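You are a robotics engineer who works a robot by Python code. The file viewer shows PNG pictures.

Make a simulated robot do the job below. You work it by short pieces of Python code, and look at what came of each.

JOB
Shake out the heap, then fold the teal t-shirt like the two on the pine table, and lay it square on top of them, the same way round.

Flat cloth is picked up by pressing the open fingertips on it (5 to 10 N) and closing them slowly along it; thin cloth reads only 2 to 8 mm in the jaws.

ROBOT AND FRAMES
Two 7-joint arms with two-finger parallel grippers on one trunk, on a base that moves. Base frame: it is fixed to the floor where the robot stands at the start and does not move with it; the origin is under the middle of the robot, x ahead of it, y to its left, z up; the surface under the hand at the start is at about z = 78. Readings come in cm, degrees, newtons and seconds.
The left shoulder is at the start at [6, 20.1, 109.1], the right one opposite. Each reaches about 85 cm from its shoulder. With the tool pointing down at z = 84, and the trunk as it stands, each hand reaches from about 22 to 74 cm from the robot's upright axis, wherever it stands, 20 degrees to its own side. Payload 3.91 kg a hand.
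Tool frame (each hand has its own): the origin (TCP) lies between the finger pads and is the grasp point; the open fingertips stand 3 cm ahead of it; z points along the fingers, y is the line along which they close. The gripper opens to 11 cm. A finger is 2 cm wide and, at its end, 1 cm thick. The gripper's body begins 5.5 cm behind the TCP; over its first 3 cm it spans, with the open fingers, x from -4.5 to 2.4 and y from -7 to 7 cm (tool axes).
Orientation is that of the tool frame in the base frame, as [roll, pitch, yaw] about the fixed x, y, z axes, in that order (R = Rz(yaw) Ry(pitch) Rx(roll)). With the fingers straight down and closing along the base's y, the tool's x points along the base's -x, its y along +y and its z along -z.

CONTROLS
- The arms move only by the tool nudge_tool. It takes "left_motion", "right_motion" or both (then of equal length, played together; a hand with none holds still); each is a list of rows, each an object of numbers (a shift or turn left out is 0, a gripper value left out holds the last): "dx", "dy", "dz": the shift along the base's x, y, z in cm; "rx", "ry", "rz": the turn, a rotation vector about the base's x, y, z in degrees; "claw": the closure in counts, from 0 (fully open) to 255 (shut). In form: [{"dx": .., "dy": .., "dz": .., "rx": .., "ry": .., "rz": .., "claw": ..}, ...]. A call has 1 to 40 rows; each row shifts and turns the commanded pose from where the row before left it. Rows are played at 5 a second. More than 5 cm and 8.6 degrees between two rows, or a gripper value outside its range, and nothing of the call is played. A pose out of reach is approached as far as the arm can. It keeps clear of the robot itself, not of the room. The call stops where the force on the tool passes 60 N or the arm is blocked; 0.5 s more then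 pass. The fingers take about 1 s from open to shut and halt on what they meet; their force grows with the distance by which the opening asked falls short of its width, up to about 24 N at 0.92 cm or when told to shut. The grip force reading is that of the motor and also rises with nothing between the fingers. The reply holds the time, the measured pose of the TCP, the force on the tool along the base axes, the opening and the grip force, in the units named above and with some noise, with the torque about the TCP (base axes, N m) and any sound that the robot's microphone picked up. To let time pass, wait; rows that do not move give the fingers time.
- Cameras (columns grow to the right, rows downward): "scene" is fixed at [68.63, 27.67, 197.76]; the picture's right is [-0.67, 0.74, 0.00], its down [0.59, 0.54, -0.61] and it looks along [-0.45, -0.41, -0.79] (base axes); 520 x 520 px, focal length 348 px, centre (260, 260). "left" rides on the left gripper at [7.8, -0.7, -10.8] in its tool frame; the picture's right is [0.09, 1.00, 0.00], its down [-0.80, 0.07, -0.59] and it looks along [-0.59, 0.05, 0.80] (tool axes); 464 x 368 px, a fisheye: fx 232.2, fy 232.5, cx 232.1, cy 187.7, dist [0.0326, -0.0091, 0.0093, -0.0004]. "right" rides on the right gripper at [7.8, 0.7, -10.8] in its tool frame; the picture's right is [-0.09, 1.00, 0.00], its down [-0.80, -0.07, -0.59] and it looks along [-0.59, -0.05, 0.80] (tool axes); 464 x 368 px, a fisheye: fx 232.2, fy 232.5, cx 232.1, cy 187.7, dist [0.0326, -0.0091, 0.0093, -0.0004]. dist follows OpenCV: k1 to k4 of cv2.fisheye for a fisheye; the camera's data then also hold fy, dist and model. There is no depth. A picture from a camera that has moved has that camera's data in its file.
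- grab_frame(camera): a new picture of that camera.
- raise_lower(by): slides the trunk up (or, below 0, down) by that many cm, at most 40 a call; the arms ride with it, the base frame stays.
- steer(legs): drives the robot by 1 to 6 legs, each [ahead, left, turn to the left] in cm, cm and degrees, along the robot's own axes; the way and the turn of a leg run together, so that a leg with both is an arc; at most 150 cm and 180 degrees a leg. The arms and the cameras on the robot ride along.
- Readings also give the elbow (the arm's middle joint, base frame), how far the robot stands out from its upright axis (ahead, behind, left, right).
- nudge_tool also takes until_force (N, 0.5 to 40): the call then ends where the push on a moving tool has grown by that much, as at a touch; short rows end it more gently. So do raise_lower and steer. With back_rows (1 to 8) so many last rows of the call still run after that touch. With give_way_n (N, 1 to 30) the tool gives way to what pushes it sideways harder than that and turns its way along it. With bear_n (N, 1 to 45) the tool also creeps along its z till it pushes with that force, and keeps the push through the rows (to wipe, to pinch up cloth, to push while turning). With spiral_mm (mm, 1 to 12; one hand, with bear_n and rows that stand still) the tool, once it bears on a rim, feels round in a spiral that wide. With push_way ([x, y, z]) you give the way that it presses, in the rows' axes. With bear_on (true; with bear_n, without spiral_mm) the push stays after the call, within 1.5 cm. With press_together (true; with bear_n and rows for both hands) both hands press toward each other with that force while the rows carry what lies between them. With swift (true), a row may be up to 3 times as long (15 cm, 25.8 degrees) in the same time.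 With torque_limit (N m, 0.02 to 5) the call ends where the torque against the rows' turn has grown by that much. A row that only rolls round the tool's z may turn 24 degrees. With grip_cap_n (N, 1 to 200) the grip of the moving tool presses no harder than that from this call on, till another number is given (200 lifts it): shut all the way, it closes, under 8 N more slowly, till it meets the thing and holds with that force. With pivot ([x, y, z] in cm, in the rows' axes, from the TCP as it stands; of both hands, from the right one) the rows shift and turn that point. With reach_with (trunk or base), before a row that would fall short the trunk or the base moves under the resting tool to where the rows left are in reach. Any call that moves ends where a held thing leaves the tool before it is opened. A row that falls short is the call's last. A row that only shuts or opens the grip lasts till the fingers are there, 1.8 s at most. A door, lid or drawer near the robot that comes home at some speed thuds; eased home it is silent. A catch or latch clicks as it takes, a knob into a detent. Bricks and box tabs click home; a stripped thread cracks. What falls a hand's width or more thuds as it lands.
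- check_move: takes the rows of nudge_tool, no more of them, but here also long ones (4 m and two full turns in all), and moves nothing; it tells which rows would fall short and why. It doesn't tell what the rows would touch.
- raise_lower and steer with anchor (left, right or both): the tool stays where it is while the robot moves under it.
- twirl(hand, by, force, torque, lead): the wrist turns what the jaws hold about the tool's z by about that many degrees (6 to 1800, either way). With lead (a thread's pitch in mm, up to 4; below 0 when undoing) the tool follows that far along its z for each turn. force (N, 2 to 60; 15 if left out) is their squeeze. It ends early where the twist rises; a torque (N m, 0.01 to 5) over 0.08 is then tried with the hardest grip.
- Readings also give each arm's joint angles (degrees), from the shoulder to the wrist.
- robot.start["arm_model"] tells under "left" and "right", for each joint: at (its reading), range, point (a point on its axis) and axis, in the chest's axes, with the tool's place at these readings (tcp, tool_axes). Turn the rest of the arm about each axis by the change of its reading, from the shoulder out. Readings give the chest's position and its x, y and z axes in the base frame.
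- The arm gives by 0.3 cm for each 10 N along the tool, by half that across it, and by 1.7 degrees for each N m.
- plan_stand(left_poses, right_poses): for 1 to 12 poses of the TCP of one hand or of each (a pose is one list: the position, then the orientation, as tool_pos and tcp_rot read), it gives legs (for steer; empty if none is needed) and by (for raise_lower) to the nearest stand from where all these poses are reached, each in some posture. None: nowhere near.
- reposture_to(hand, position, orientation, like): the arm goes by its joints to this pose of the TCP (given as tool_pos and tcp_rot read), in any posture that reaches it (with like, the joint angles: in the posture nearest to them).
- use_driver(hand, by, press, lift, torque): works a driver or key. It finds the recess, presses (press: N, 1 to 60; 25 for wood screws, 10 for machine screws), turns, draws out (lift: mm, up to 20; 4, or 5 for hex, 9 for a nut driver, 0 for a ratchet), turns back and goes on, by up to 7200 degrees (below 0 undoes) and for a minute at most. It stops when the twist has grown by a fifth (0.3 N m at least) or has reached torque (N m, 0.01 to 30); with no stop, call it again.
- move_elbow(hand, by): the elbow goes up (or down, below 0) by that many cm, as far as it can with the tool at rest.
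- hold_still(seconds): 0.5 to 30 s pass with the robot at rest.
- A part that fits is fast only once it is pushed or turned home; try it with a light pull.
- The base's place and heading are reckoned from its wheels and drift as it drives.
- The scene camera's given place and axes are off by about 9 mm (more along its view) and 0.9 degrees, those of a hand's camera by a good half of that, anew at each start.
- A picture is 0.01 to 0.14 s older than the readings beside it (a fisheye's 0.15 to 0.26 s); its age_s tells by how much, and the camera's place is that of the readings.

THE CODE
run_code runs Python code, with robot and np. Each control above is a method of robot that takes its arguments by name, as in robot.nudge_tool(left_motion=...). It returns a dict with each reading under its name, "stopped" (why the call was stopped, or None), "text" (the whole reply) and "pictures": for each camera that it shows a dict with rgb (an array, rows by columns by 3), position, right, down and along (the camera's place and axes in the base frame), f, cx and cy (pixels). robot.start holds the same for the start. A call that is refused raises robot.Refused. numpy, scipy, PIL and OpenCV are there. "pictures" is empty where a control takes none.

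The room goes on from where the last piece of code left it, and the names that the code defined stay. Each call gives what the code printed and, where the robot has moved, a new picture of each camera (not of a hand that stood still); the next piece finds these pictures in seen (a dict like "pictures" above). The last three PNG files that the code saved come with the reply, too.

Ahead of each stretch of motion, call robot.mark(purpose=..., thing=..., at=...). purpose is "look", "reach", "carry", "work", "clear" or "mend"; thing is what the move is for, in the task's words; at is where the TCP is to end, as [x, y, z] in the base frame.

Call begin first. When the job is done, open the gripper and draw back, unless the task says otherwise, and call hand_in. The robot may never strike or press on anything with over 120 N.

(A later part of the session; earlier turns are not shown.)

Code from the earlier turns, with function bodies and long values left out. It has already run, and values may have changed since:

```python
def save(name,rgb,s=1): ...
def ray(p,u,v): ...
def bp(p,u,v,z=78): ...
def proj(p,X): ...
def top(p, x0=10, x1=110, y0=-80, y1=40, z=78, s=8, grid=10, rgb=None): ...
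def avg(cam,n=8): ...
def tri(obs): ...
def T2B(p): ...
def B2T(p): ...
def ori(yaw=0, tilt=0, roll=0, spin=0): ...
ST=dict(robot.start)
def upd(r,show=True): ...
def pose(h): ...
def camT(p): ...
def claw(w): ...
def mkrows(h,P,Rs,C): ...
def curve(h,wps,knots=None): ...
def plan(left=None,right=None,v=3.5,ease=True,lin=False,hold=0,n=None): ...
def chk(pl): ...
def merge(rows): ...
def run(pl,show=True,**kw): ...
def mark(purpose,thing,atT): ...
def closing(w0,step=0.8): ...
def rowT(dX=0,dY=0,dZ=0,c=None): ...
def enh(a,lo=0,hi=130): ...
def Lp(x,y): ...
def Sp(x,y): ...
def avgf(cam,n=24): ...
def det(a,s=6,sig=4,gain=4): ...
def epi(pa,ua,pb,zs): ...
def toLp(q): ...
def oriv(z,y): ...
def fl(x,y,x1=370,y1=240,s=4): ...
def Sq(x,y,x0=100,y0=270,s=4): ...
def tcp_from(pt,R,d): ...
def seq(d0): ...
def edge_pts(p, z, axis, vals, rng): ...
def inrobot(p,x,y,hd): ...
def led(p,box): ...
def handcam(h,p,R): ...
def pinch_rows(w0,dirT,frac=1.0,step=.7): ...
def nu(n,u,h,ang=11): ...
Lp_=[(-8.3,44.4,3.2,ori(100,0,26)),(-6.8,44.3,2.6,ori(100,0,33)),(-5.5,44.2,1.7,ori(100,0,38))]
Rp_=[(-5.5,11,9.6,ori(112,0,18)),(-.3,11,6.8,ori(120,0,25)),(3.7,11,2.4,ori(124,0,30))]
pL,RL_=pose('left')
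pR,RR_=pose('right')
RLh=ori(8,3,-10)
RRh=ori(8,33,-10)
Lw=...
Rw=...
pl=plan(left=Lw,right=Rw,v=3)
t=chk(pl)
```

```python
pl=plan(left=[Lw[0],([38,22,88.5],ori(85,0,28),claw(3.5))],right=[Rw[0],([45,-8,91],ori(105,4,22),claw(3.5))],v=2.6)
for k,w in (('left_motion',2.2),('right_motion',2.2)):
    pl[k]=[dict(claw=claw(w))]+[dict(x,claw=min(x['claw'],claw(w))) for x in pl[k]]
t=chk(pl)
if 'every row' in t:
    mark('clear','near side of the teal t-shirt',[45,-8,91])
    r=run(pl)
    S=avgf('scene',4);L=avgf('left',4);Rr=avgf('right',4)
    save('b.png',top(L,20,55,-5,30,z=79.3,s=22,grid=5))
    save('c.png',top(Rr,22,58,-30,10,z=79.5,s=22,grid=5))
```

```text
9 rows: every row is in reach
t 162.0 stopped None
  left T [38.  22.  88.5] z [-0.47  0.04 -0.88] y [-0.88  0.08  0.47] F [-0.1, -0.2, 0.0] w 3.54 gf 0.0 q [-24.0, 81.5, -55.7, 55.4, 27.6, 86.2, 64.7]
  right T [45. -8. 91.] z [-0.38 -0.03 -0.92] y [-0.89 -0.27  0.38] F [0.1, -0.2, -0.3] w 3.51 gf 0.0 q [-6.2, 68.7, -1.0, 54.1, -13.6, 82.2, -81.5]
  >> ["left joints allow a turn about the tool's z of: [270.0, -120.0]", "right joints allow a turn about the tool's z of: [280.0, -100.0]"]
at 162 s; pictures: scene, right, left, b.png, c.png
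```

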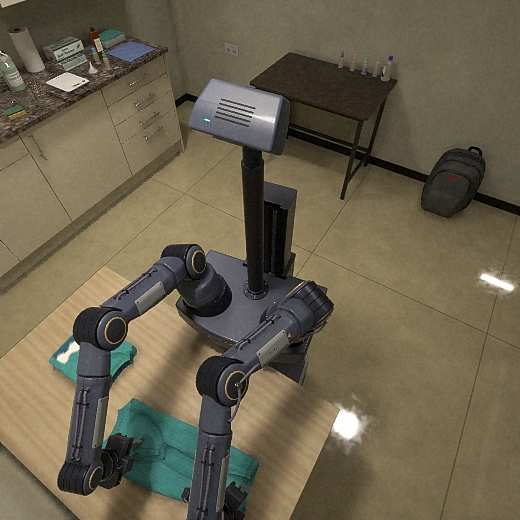

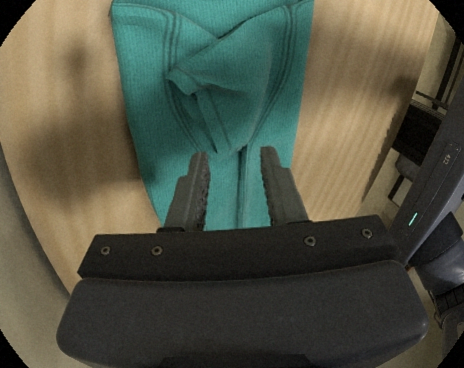

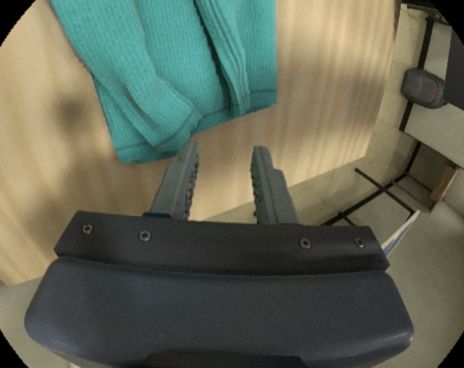

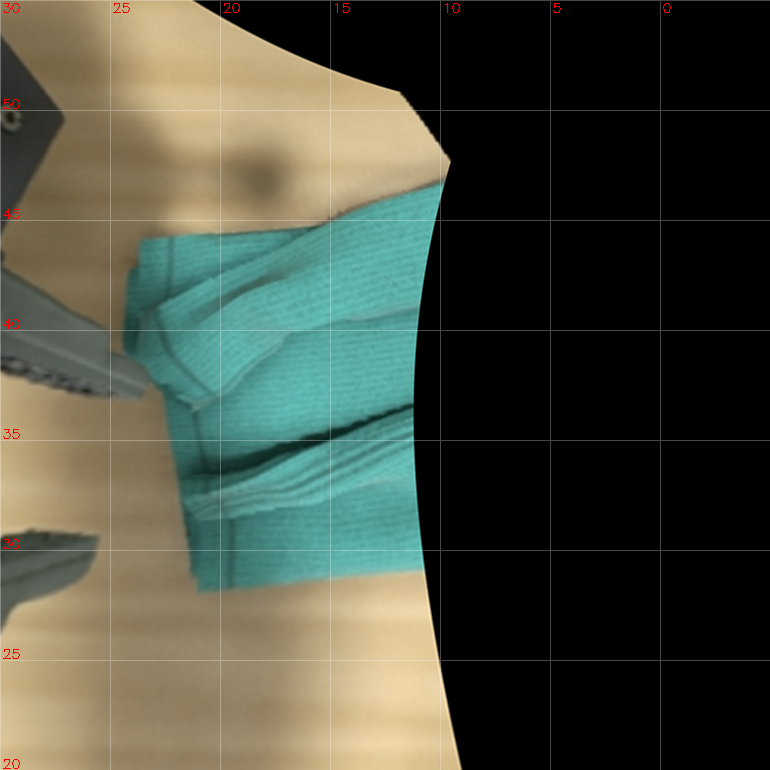

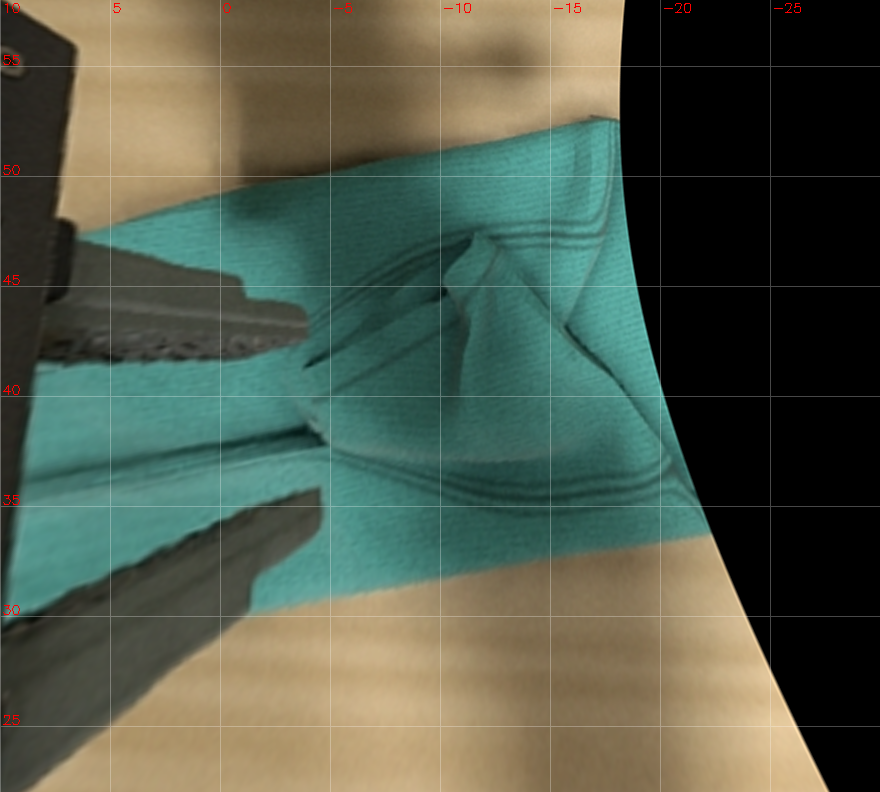

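```python
RLh=ori(8,3,-9);RRh=ori(8,33,-9)
Lw=[([42,23.5,89.5],ori(45,1,8),claw(4.5)),(tcp_from([42.3,22.8,83.3],RLh,3),RLh,claw(4.5))]
Rw=[([33,7,91.5],ori(52,20,4),claw(4.5)),(tcp_from([29.9,20.1,83.3],RRh,3),RRh,claw(4.5))]
pl=plan(left=Lw,right=Rw,v=3.3)
t=chk(pl)
if 'every row' in t:
    mark('reach','hem corners of the teal t-shirt',tcp_from([30.2,19.9,78.5],RRh,3))
    r=run(pl)
    S=avgf('scene',4);L=avgf('left',4);Rr=avgf('right',4)
    save('a.png',top(S,15,60,-32,28,z=79.2,s=16,grid=5,rgb=enh(S['rgb'],20,170)))
    save('b.png',np.hstack([top(L,22,50,10,30,z=79,s=24,grid=5),top(Rr,22,50,10,30,z=79,s=24,grid=5)]))
```

```text
21 rows: every row is in reach
t 168.9 stopped None
  left T [42.1 23.2 86.4] z [ 0.07 -0.14 -0.99] y [-0.14  0.98 -0.15] F [-0.1, -0.2, 0.1] w 4.43 gf 0.1 q [3.4, 59.6, -0.7, 74.9, -15.3, 43.1, 5.2]
  right T [28.3 20.3 85.8] z [ 0.55 -0.08 -0.83] y [-0.06  0.99 -0.13] F [-0.7, -0.7, 1.2] w 4.47 gf 0.2 q [-76.9, 88.6, -37.2, 77.3, -6.8, 32.3, 74.6]
  >> ["left joints allow a turn about the tool's z of: [200.0, -20.0]", "right joints allow a turn about the tool's z of: [10.0, -280.0]"]
at 169 s; pictures: scene, right, left, a.png, b.png
```

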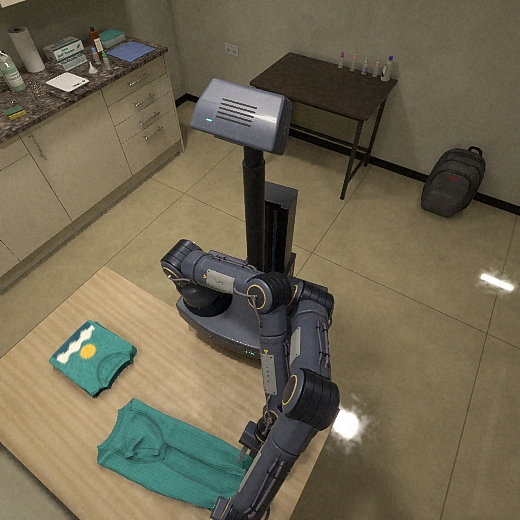

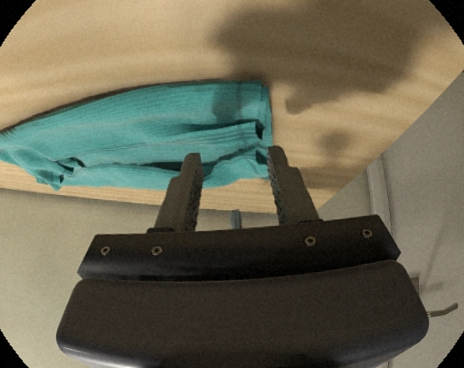

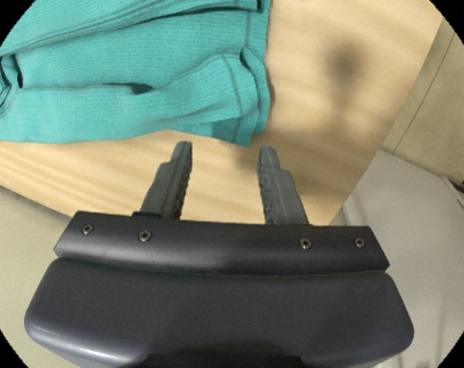

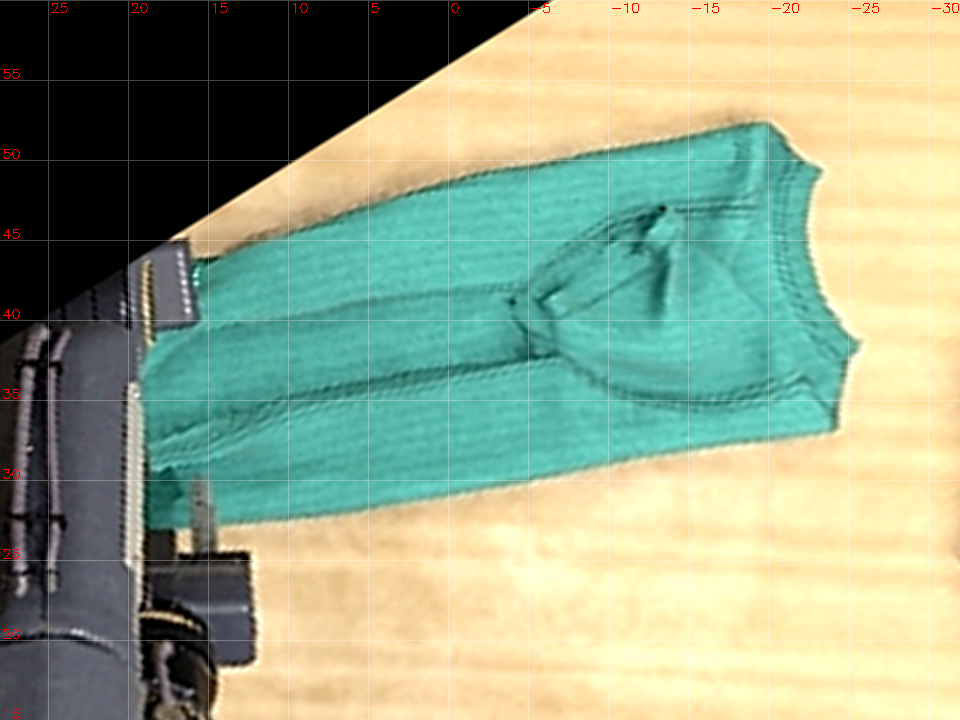

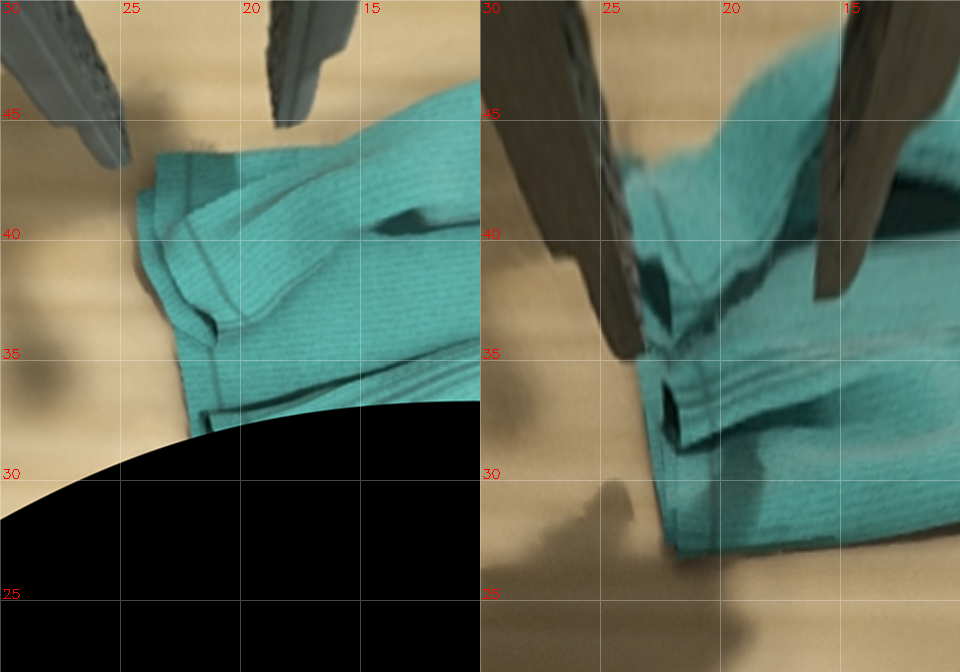

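```python
RLh=ori(8,3,-5);RRh=ori(10,29,-5)
pl=plan(left=[(tcp_from([41.9,22.9,79.1],RLh,3),RLh,claw(4.5))],right=[(tcp_from([29.6,21.1,79.5],RRh,3),RRh,claw(4.5))],v=1.8)
t=chk(pl)
if 'every row' in t:
    run(pl)
    rl=[dict(claw=claw(4.5))]*6+pinch_rows(4.5,[.14,-.99,-.11],.8)+[dict(claw=255)]
    rr=[dict(claw=claw(4.5))]*6+pinch_rows(4.5,[.17,-.98,-.11],.8)+[dict(claw=255)]
    r=run({'left_motion':rl,'right_motion':rr},bear_n=6)
    L=avgf('left',2);Rr=avgf('right',2)
    save('a.png',np.hstack([L['rgb'][60:240,150:310],Rr['rgb'][60:240,150:310]]),4)
```

```text
5 rows: every row is in reach
t 170.4 stopped None
  left T [41.7 23.2 82.1] z [ 0.06 -0.08 -0.99] y [-0.13  0.99 -0.09] F [-0.1, -0.1, 0.2] w 4.43 gf 0.2 q [1.6, 64.7, -4.3, 74.4, -17.6, 38.6, 7.8]
  right T [28.  21.1 82.2] z [ 0.49 -0.   -0.87] y [-0.13  0.99 -0.08] F [-0.6, -0.7, 0.6] w 4.47 gf 0.0 q [-72.5, 90.2, -33.2, 76.3, -6.6, 26.3, 71.3]
  >> ["left joints allow a turn about the tool's z of: [200.0, -30.0]", "right joints allow a turn about the tool's z of: [30.0, -280.0]"]
t 173.3 stopped None
  left T [42.  21.5 81.5] z [ 0.06 -0.08 -0.99] y [-0.13  0.99 -0.09] F [-0.9, 1.0, 4.8] w 0.59 gf 16.3 q [-0.2, 66.3, -4.6, 73.7, -17.4, 38.1, 9.5]
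  right T [28.8 19.5 81.4] z [ 0.5  -0.   -0.87] y [-0.13  0.99 -0.08] F [-2.0, -0.3, 8.2] w 0.77 gf 6.1 q [-71.7, 90.4, -33.8, 78.8, -6.9, 22.9, 70.9]
  >> ["left joints allow a turn about the tool's z of: [210.0, -30.0]", "right joints allow a turn about the tool's z of: [30.0, -280.0]"]
at 173 s; pictures: scene, right, left, a.png
```

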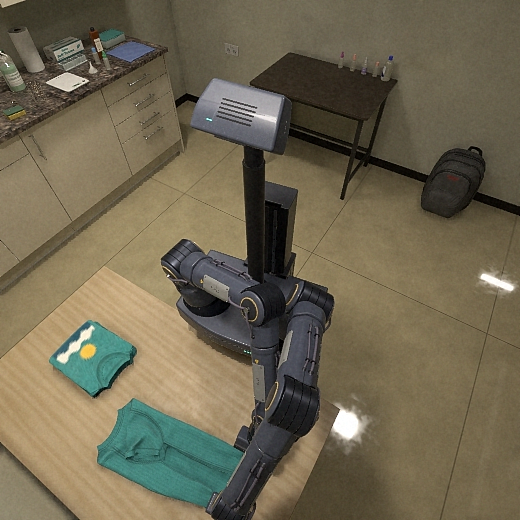

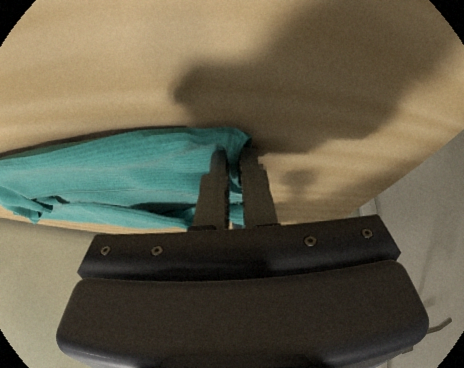

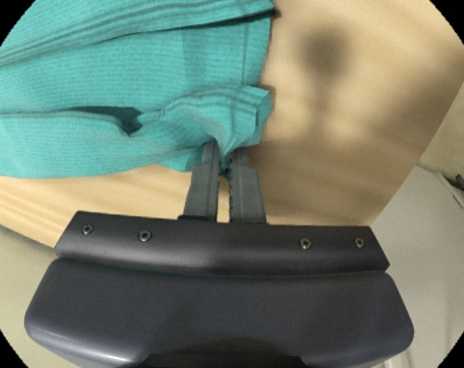

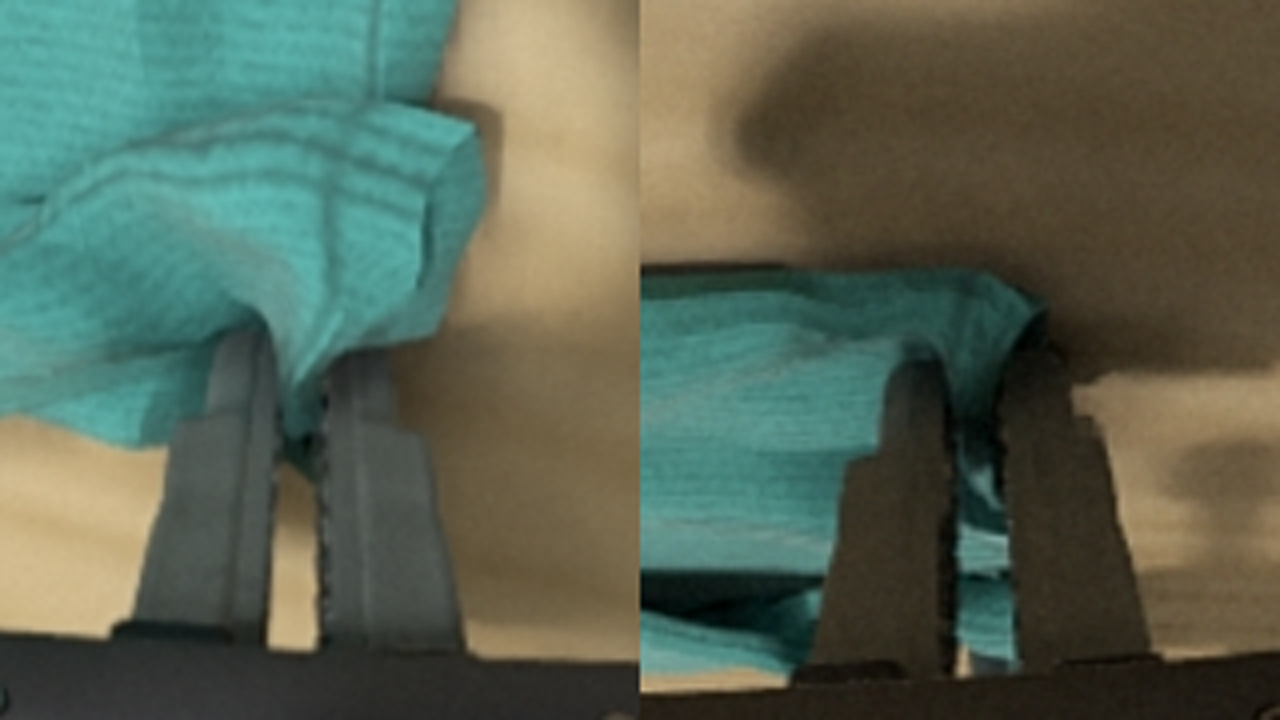

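```python
arc=[(43.6,2.5,-5),(40.5,8,-4),(34,13.5,0),(25,15,5),(17,13.8,10)]
Lw=[];Rw=[]
for u,h,ro in arc:
    Ra=ori(10,3,ro);Rb=ori(10,29,ro)
    Lw.append((tcp_from(nu(6.1,u,h,10),Ra,3),Ra,255));Rw.append((tcp_from(nu(-6.1,u+.2,h+.3,10),Rb,3),Rb,255))
pl=plan(left=Lw,right=Rw,v=2.4)
t=chk(pl)
if 'every row' in t:
    mark('work','fold the teal t-shirt in half',nu(-7.5,5.8,5,10))
    r=run(pl)
    S=avgf('scene',4);L=avgf('left',2);Rr=avgf('right',2)
    save('a.png',enh(S['rgb'][370:520,80:260],10,180),6)
```

```text
17 rows: every row is in reach
t 178.8 stopped None
  left T [47.1 -6.  94.9] z [ 0.02  0.18 -0.98] y [-0.17  0.97  0.18] F [-0.4, -0.2, -0.1] w 0.56 gf 15.4 q [-36.3, 81.0, -9.9, 37.2, -17.4, 77.0, 39.2]
  right T [33.7 -8.2 94.8] z [ 0.43  0.25 -0.87] y [-0.25  0.96  0.15] F [-0.5, -0.1, 0.1] w 0.33 gf 23.7 q [-37.1, 39.3, -31.0, 126.1, -29.0, -7.8, 38.4]
  >> ["left joints allow a turn about the tool's z of: [220.0, -140.0]", "right joints allow a turn about the tool's z of: [250.0, -230.0]"]
at 179 s; pictures: scene, right, left, a.png
```

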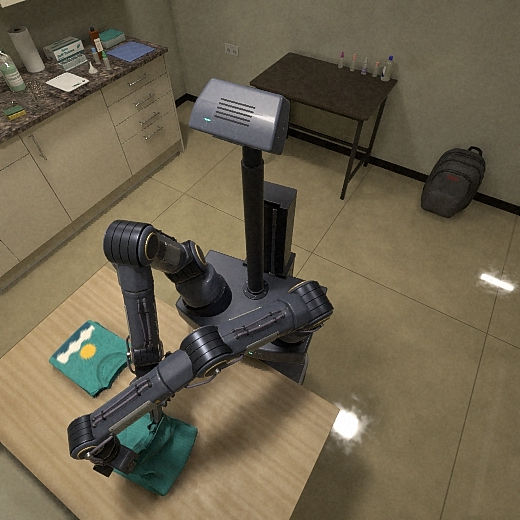

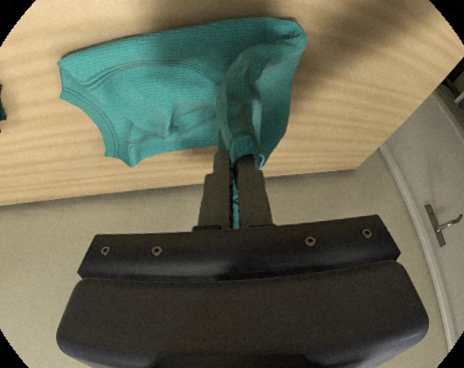

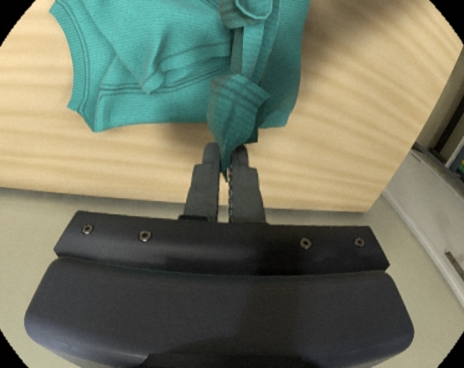

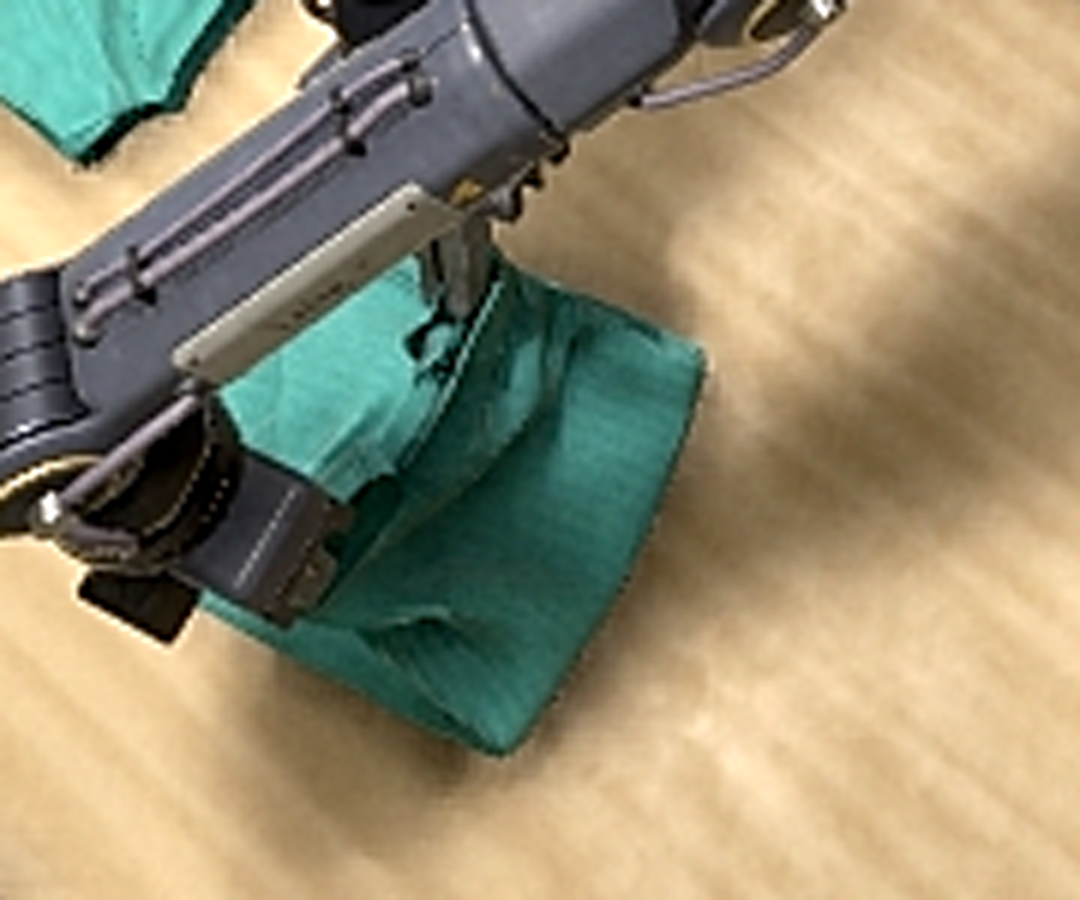

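```python
Sb=S;Lb=L;Rb_=Rr
mark('work','fold the teal t-shirt in half',pose('right')[0])
r=upd(robot.steer(legs=[[-5.0,-26.4,-7]],anchor='both'))
print([l for l in r['text'].split('\n') if not l.startswith(('left_','right_'))],B2T(ST['chest position']))
S=avgf('scene',4);L=avgf('left',4);Rr=avgf('right',4)
save('b.png',np.hstack([top(Lb,28,58,-30,5,z=79.2,s=16,grid=5),top(L,28,58,-30,5,z=79.2,s=16,grid=5)]))
save('c.png',np.hstack([top(Rb_,28,58,-30,5,z=79.2,s=16,grid=5),top(Rr,28,58,-30,5,z=79.2,s=16,grid=5)]))
```

```text
t 184.9 stopped None
  left T [47.  -4.7 94.9] z [ 0.02  0.18 -0.98] y [-0.17  0.97  0.18] F [-0.2, -0.2, -0.1] w 0.56 gf 15.2 q [-9.4, 58.8, -15.5, 62.1, -20.1, 60.3, 18.3]
  right T [33.6 -6.8 94.8] z [ 0.43  0.25 -0.87] y [-0.25  0.96  0.15] F [-0.6, -0.2, 0.5] w 0.33 gf 24.2 q [-58.1, 68.4, -19.4, 79.4, -16.5, 21.3, 53.0]
['clock: 184.9', 'trunk travel left (down, up): [-56.8, 2.2]', 'robot x, y, heading: [26.79, -41.0, 12.9]', 'stands out: [67.0, 29.0, 29.0, 30.0]', 'chest position: [26.65, -40.79, 112.36]', 'chest axes: [[0.9738, 0.2276, -0.0024], [-0.2276, 0.9738, -0.0011], [0.0021, 0.0016, 1.0]]'] [-14.12735097 -30.61774573 112.36      ]
at 185 s; pictures: scene, right, left, b.png, c.png
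```

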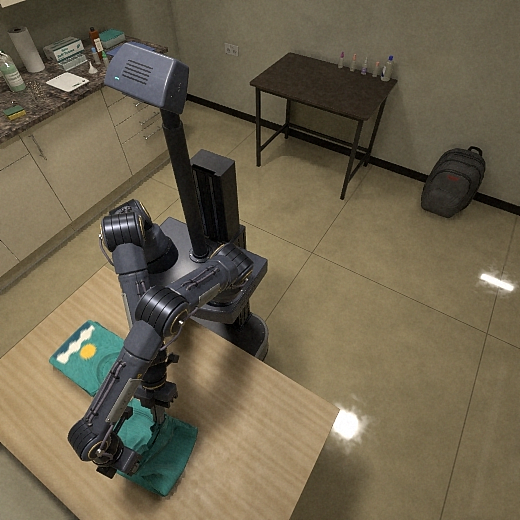

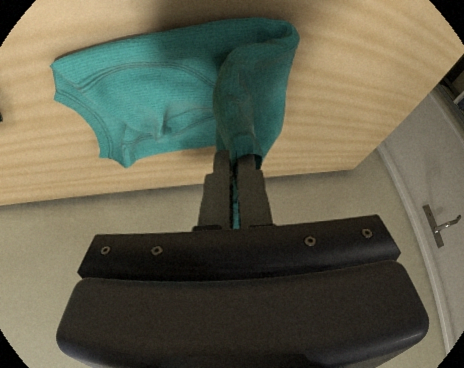

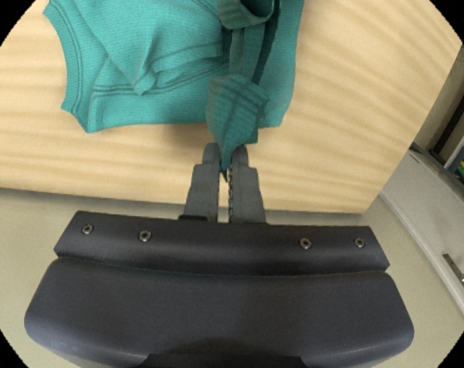

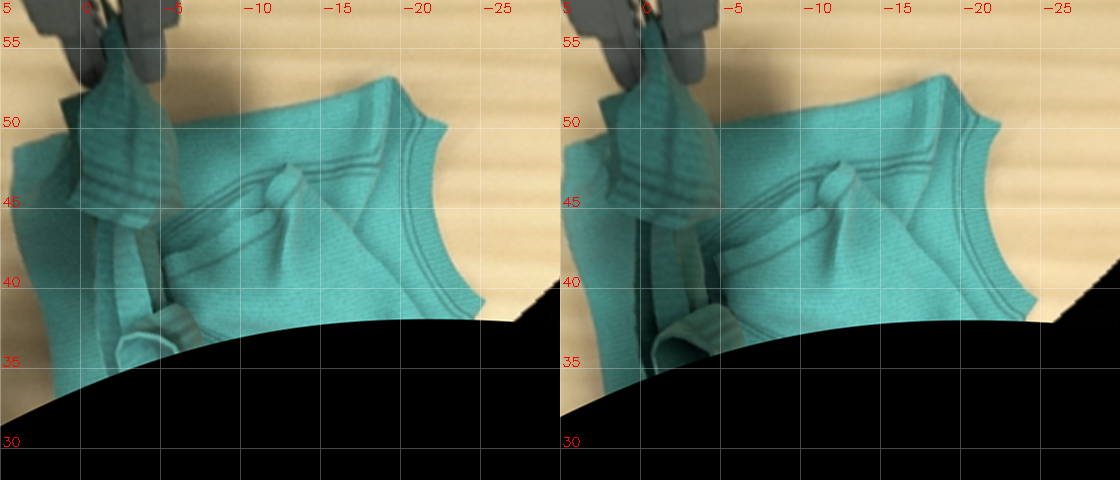

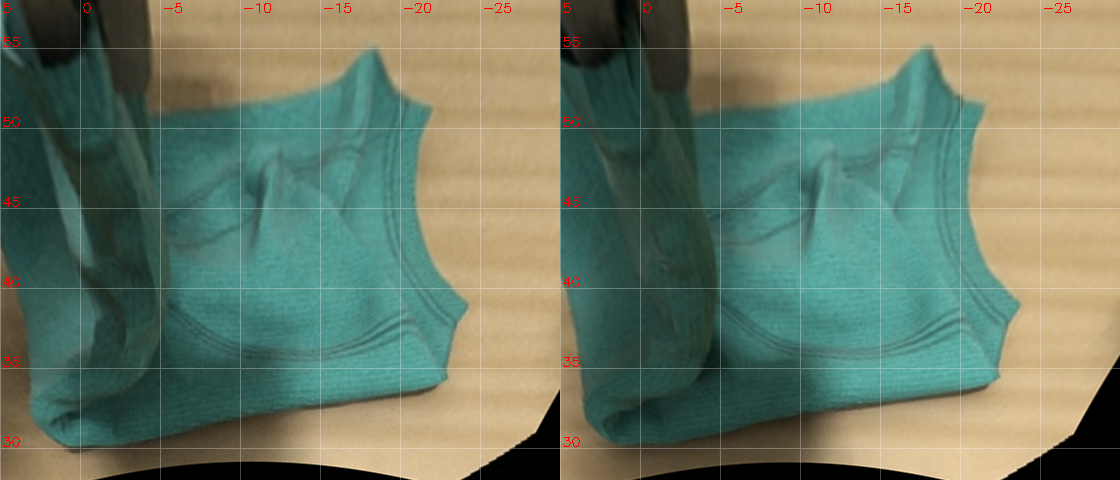

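```python
C0=np.array([44.4,-23.2])
arc=[(12.5,11,13),(8.5,7,15),(5.7,2.6,15)]
Lw=[];Rw=[]
for u,h,ro in arc:
    Ra=ori(10,3,ro);Rb=ori(10,29,ro)
    Lw.append((tcp_from(nu(6.3,u+.3,h,10),Ra,3),Ra,255));Rw.append((tcp_from(nu(-6.4,u,h+.3,10),Rb,3),Rb,255))
pl=plan(left=Lw,right=Rw,v=2.2)
t=chk(pl)
if 'every row' in t:
    r=run(pl)
    S=avgf('scene',4);L=avgf('left',4);Rr=avgf('right',4)
    save('a.png',top(S,22,60,-32,10,z=80,s=20,grid=5,rgb=enh(S['rgb'],20,170)))
    save('b.png',np.hstack([L['rgb'][0:240,100:400],Rr['rgb'][0:240,130:430]]),2.3)
```

```text
11 rows: every row is in reach
t 188.9 stopped None
  left T [ 49.5 -17.2  84. ] z [ 0.    0.27 -0.96] y [-0.18  0.95  0.26] F [-0.5, 0.1, 0.1] w 0.56 gf 15.4 q [-17.0, 82.6, -16.7, 43.4, -20.3, 63.6, 31.5]
  right T [ 35.9 -19.9  83.9] z [ 0.41  0.34 -0.85] y [-0.29  0.93  0.23] F [0.0, 0.1, 0.6] w 0.33 gf 24.1 q [-40.3, 71.1, -19.0, 96.5, -21.2, -8.5, 43.2]
  >> ["left joints allow a turn about the tool's z of: [210.0, -140.0]", "right joints allow a turn about the tool's z of: [290.0, -130.0]"]
at 189 s; pictures: scene, right, left, a.png, b.png
```

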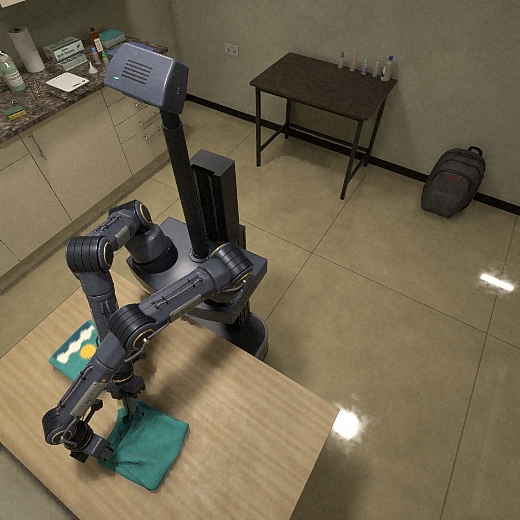

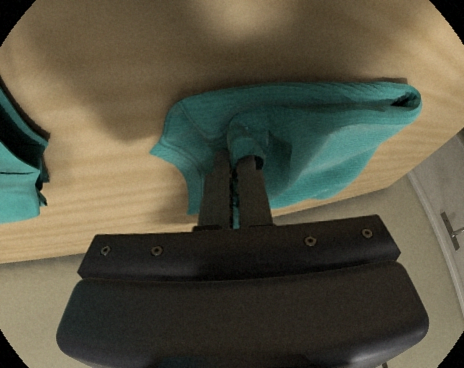

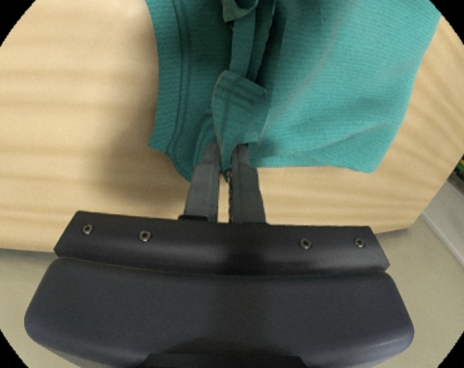

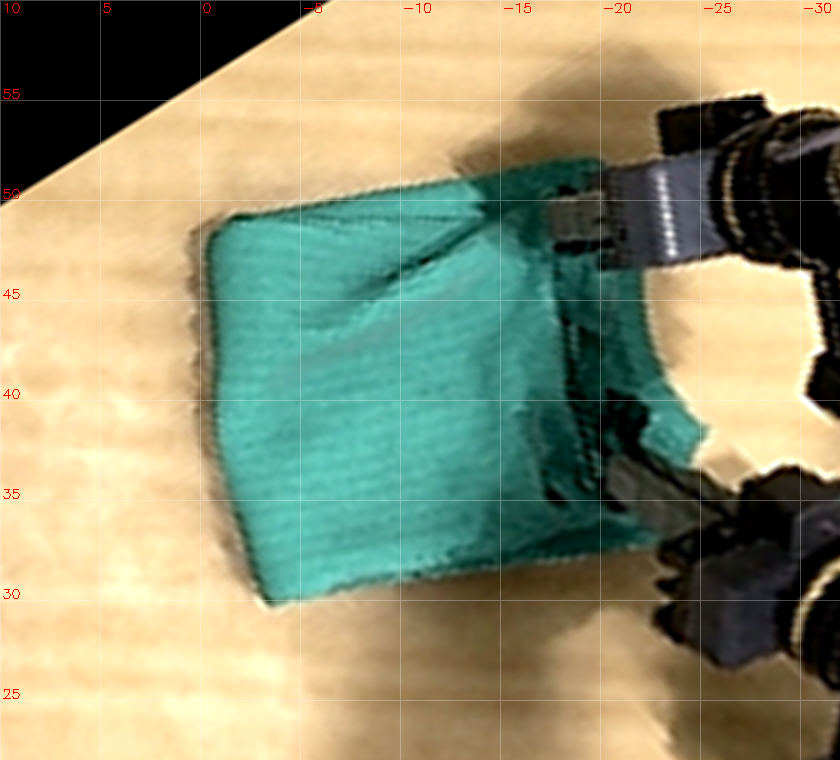

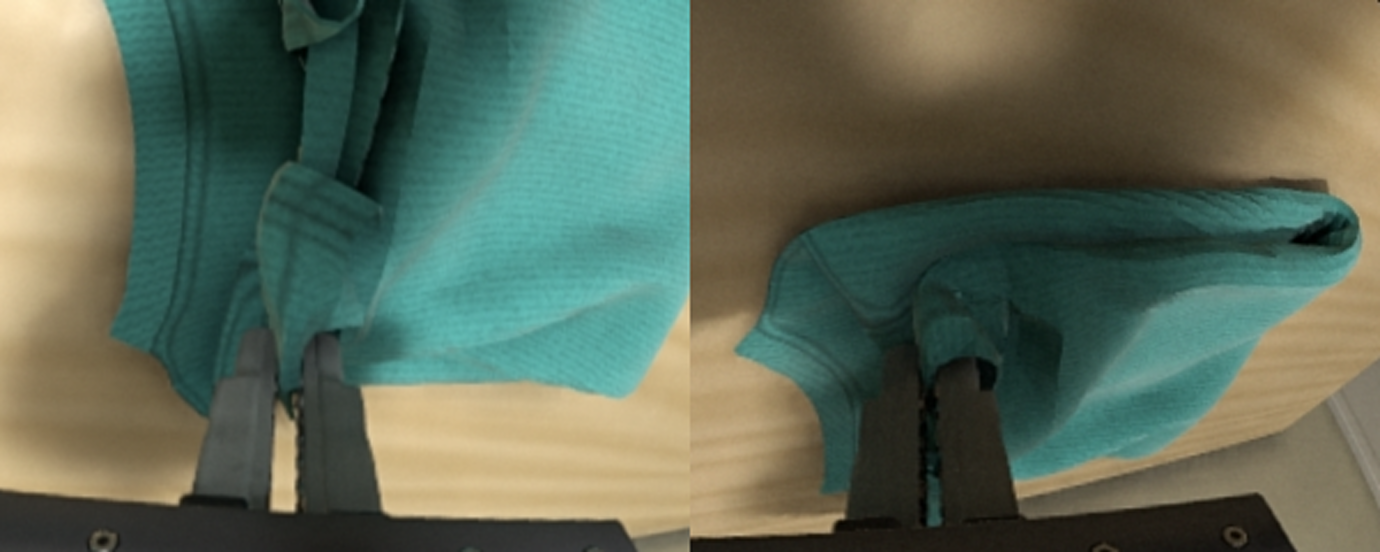

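```python
Ra=ori(10,3,15);Rb=ori(10,29,15);Ra2=ori(10,3,5);Rb2=ori(10,27,5)
Lw=[(tcp_from(nu(6.3,4.6,3.0,10),Ra,3),Ra,claw(3)),(tcp_from(nu(6.6,2.9,4.8,10),Ra,3),Ra,claw(4.3)),(tcp_from(nu(7.2,3.2,6.8,10),Ra2,3),Ra2,claw(4.3))]
Rw=[(tcp_from(nu(-6.4,4.3,3.3,10),Rb,3),Rb,claw(3)),(tcp_from(nu(-6.7,2.4,5.1,10),Rb,3),Rb,claw(4.3)),(tcp_from(nu(-7.3,3.0,7,10),Rb2,3),Rb2,claw(4.3))]
pl=plan(left=Lw,right=Rw,v=1.3,ease=False)
for k in pl: pl[k]=[dict(claw=claw(1.4))]+[dict(x,claw=min(x['claw'],claw(1.4))) for x in pl[k]]
t=chk(pl)
if 'every row' in t:
    mark('reach','shoulder corners of the folded teal t-shirt (all layers)',nu(-7.5,3,3,10))
    r=run(pl)
    S=avgf('scene',4);L=avgf('left',4);Rr=avgf('right',4)
    save('a.png',top(S,22,60,-32,10,z=80,s=20,grid=5,rgb=enh(S['rgb'],20,170)))
    save('b.png',enh(np.hstack([L['rgb'][0:240,100:400],Rr['rgb'][0:240,130:430]]),0,190),2.3)
    save('c.png',enh(np.hstack([top(L,30,56,-28,-8,z=79.3,s=28,grid=5),top(Rr,30,56,-28,-8,z=79.3,s=28,grid=5)]),0,200))
```

```text
9 rows: every row is in reach
t 191.6 stopped None
  left T [ 50.8 -19.1  88.2] z [ 0.04  0.1  -0.99] y [-0.18  0.98  0.09] F [-0.1, -0.3, 0.0] w 4.43 gf 0.0 q [-15.3, 77.0, -11.5, 44.0, -15.8, 63.2, 27.3]
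  right T [ 35.4 -21.9  88.1] z [ 0.43  0.17 -0.89] y [-0.22  0.97  0.08] F [-0.5, -0.5, 0.1] w 4.39 gf 0.3 q [-49.3, 66.3, -25.7, 98.4, -17.8, 3.8, 45.5]
  >> ["left joints allow a turn about the tool's z of: [210.0, -150.0]", "right joints allow a turn about the tool's z of: [210.0, -270.0]"]
at 192 s; pictures: scene, right, left, a.png, b.png, c.png
```

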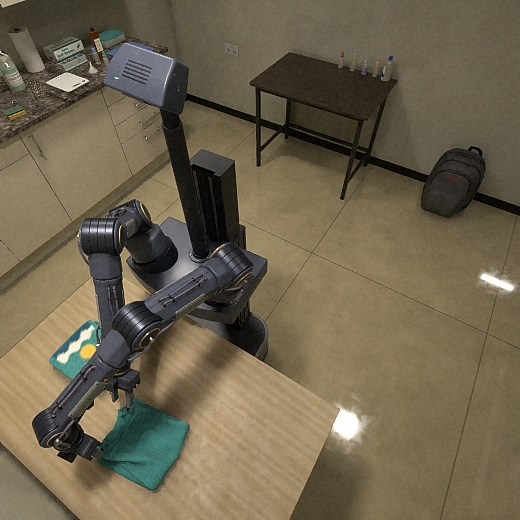

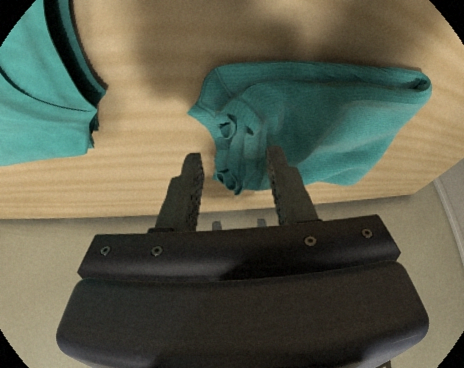

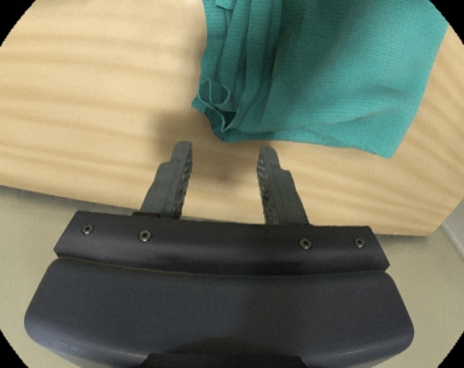

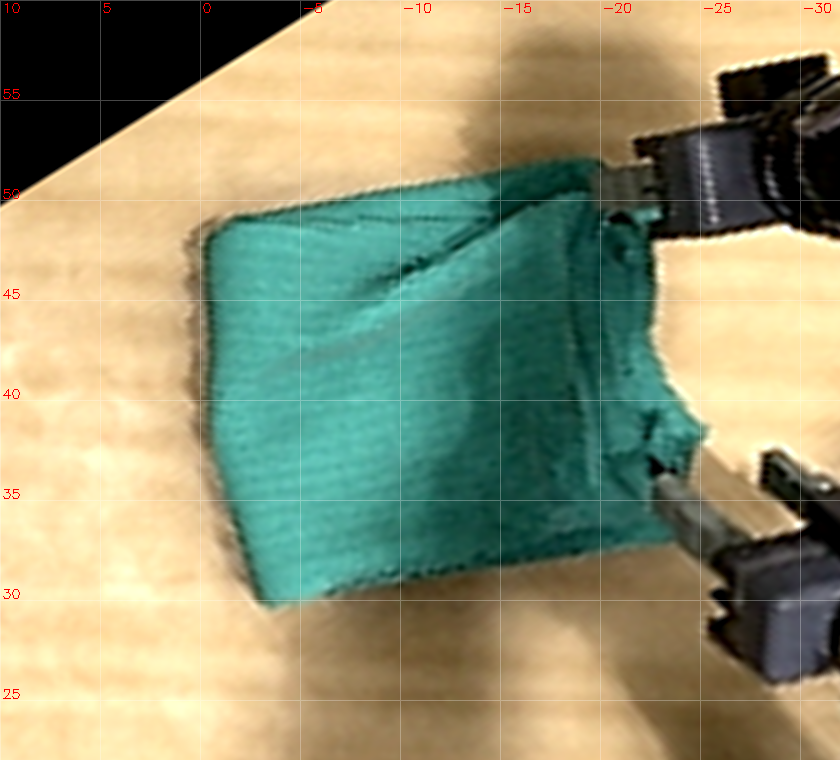

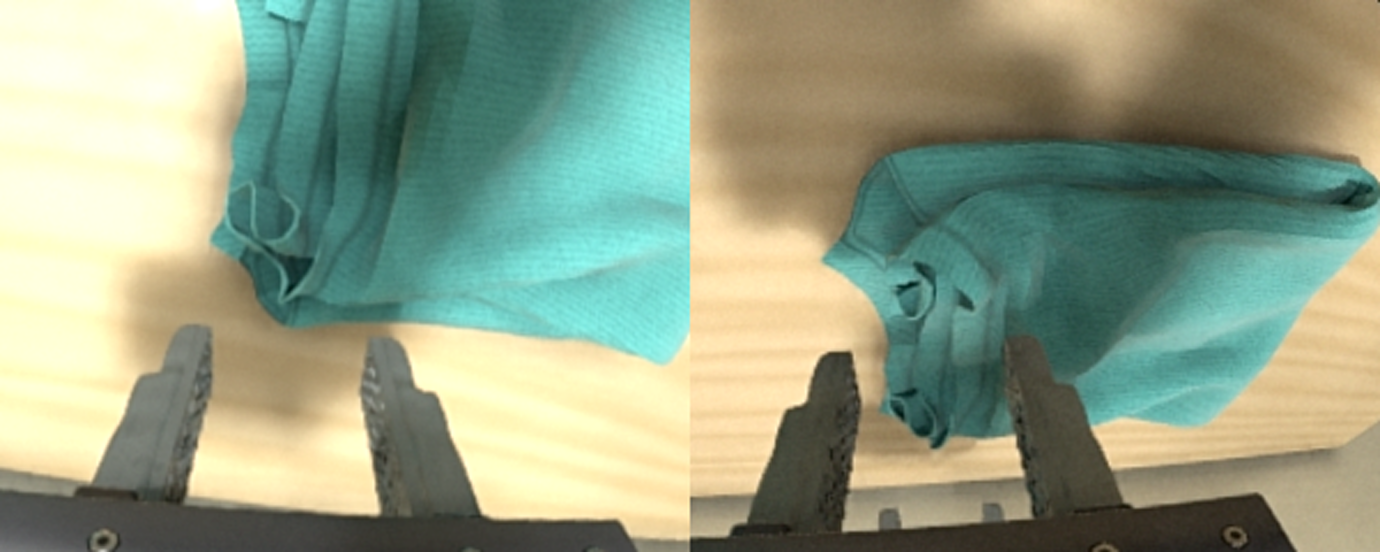

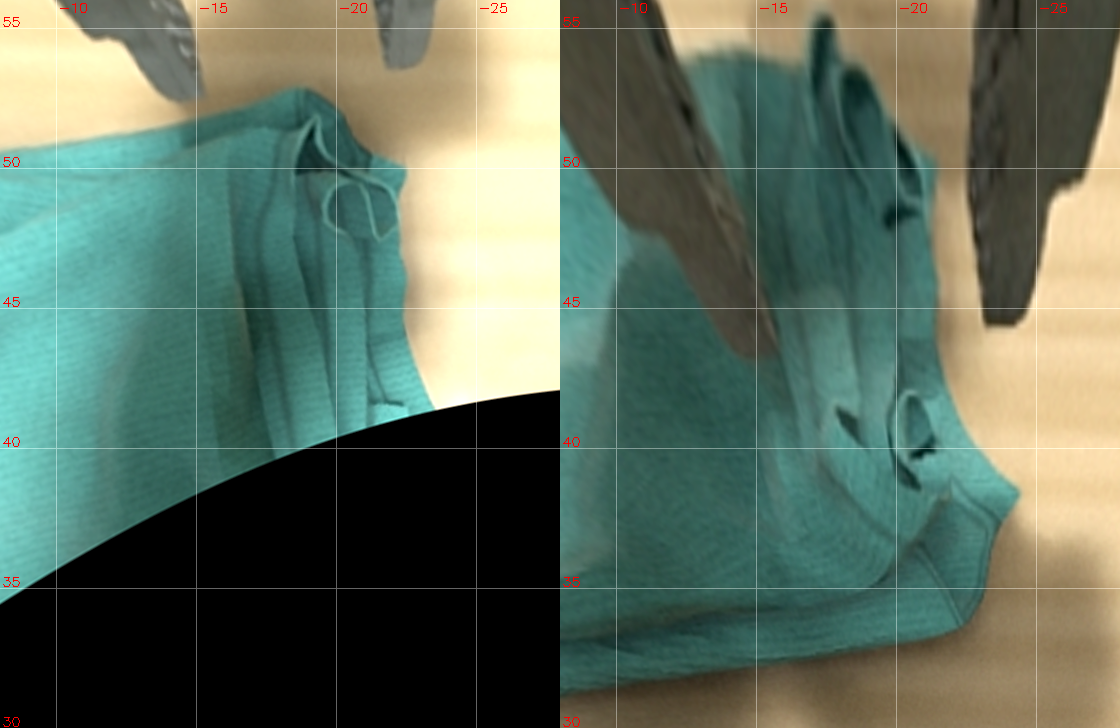

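```python
Ra=ori(14,2,7);Rb=ori(9,18,7)
pl=plan(left=[(tcp_from([51.1,-19.0,79.5],Ra,3),Ra,claw(4.8))],right=[(tcp_from([35.8,-21.6,79.7],Rb,3),Rb,claw(4.8))],v=1.7)
t=chk(pl)
if 'every row' in t:
    r=run(pl)
    L=avgf('left',2);Rr=avgf('right',2)
    save('b.png',enh(np.hstack([L['rgb'][60:240,130:330],Rr['rgb'][60:240,130:330]]),0,190),3.5)
```

```text
6 rows: every row is in reach
t 193.1 stopped None
  left T [ 51.1 -19.4  82.4] z [ 0.01  0.13 -0.99] y [-0.24  0.96  0.12] F [-0.2, -0.1, 0.1] w 4.73 gf 0.1 q [-13.9, 86.2, -12.9, 35.8, -15.6, 64.2, 31.3]
  right T [ 34.9 -22.1  82.6] z [ 0.29  0.17 -0.94] y [-0.2   0.97  0.12] F [-0.4, -0.3, 0.5] w 4.69 gf 0.0 q [-38.4, 71.0, -16.5, 92.4, -18.4, 8.7, 41.6]
  >> ["left joints allow a turn about the tool's z of: [210.0, -150.0]", "right joints allow a turn about the tool's z of: [200.0, -260.0]"]
at 193 s; pictures: scene, right, left, b.png
```

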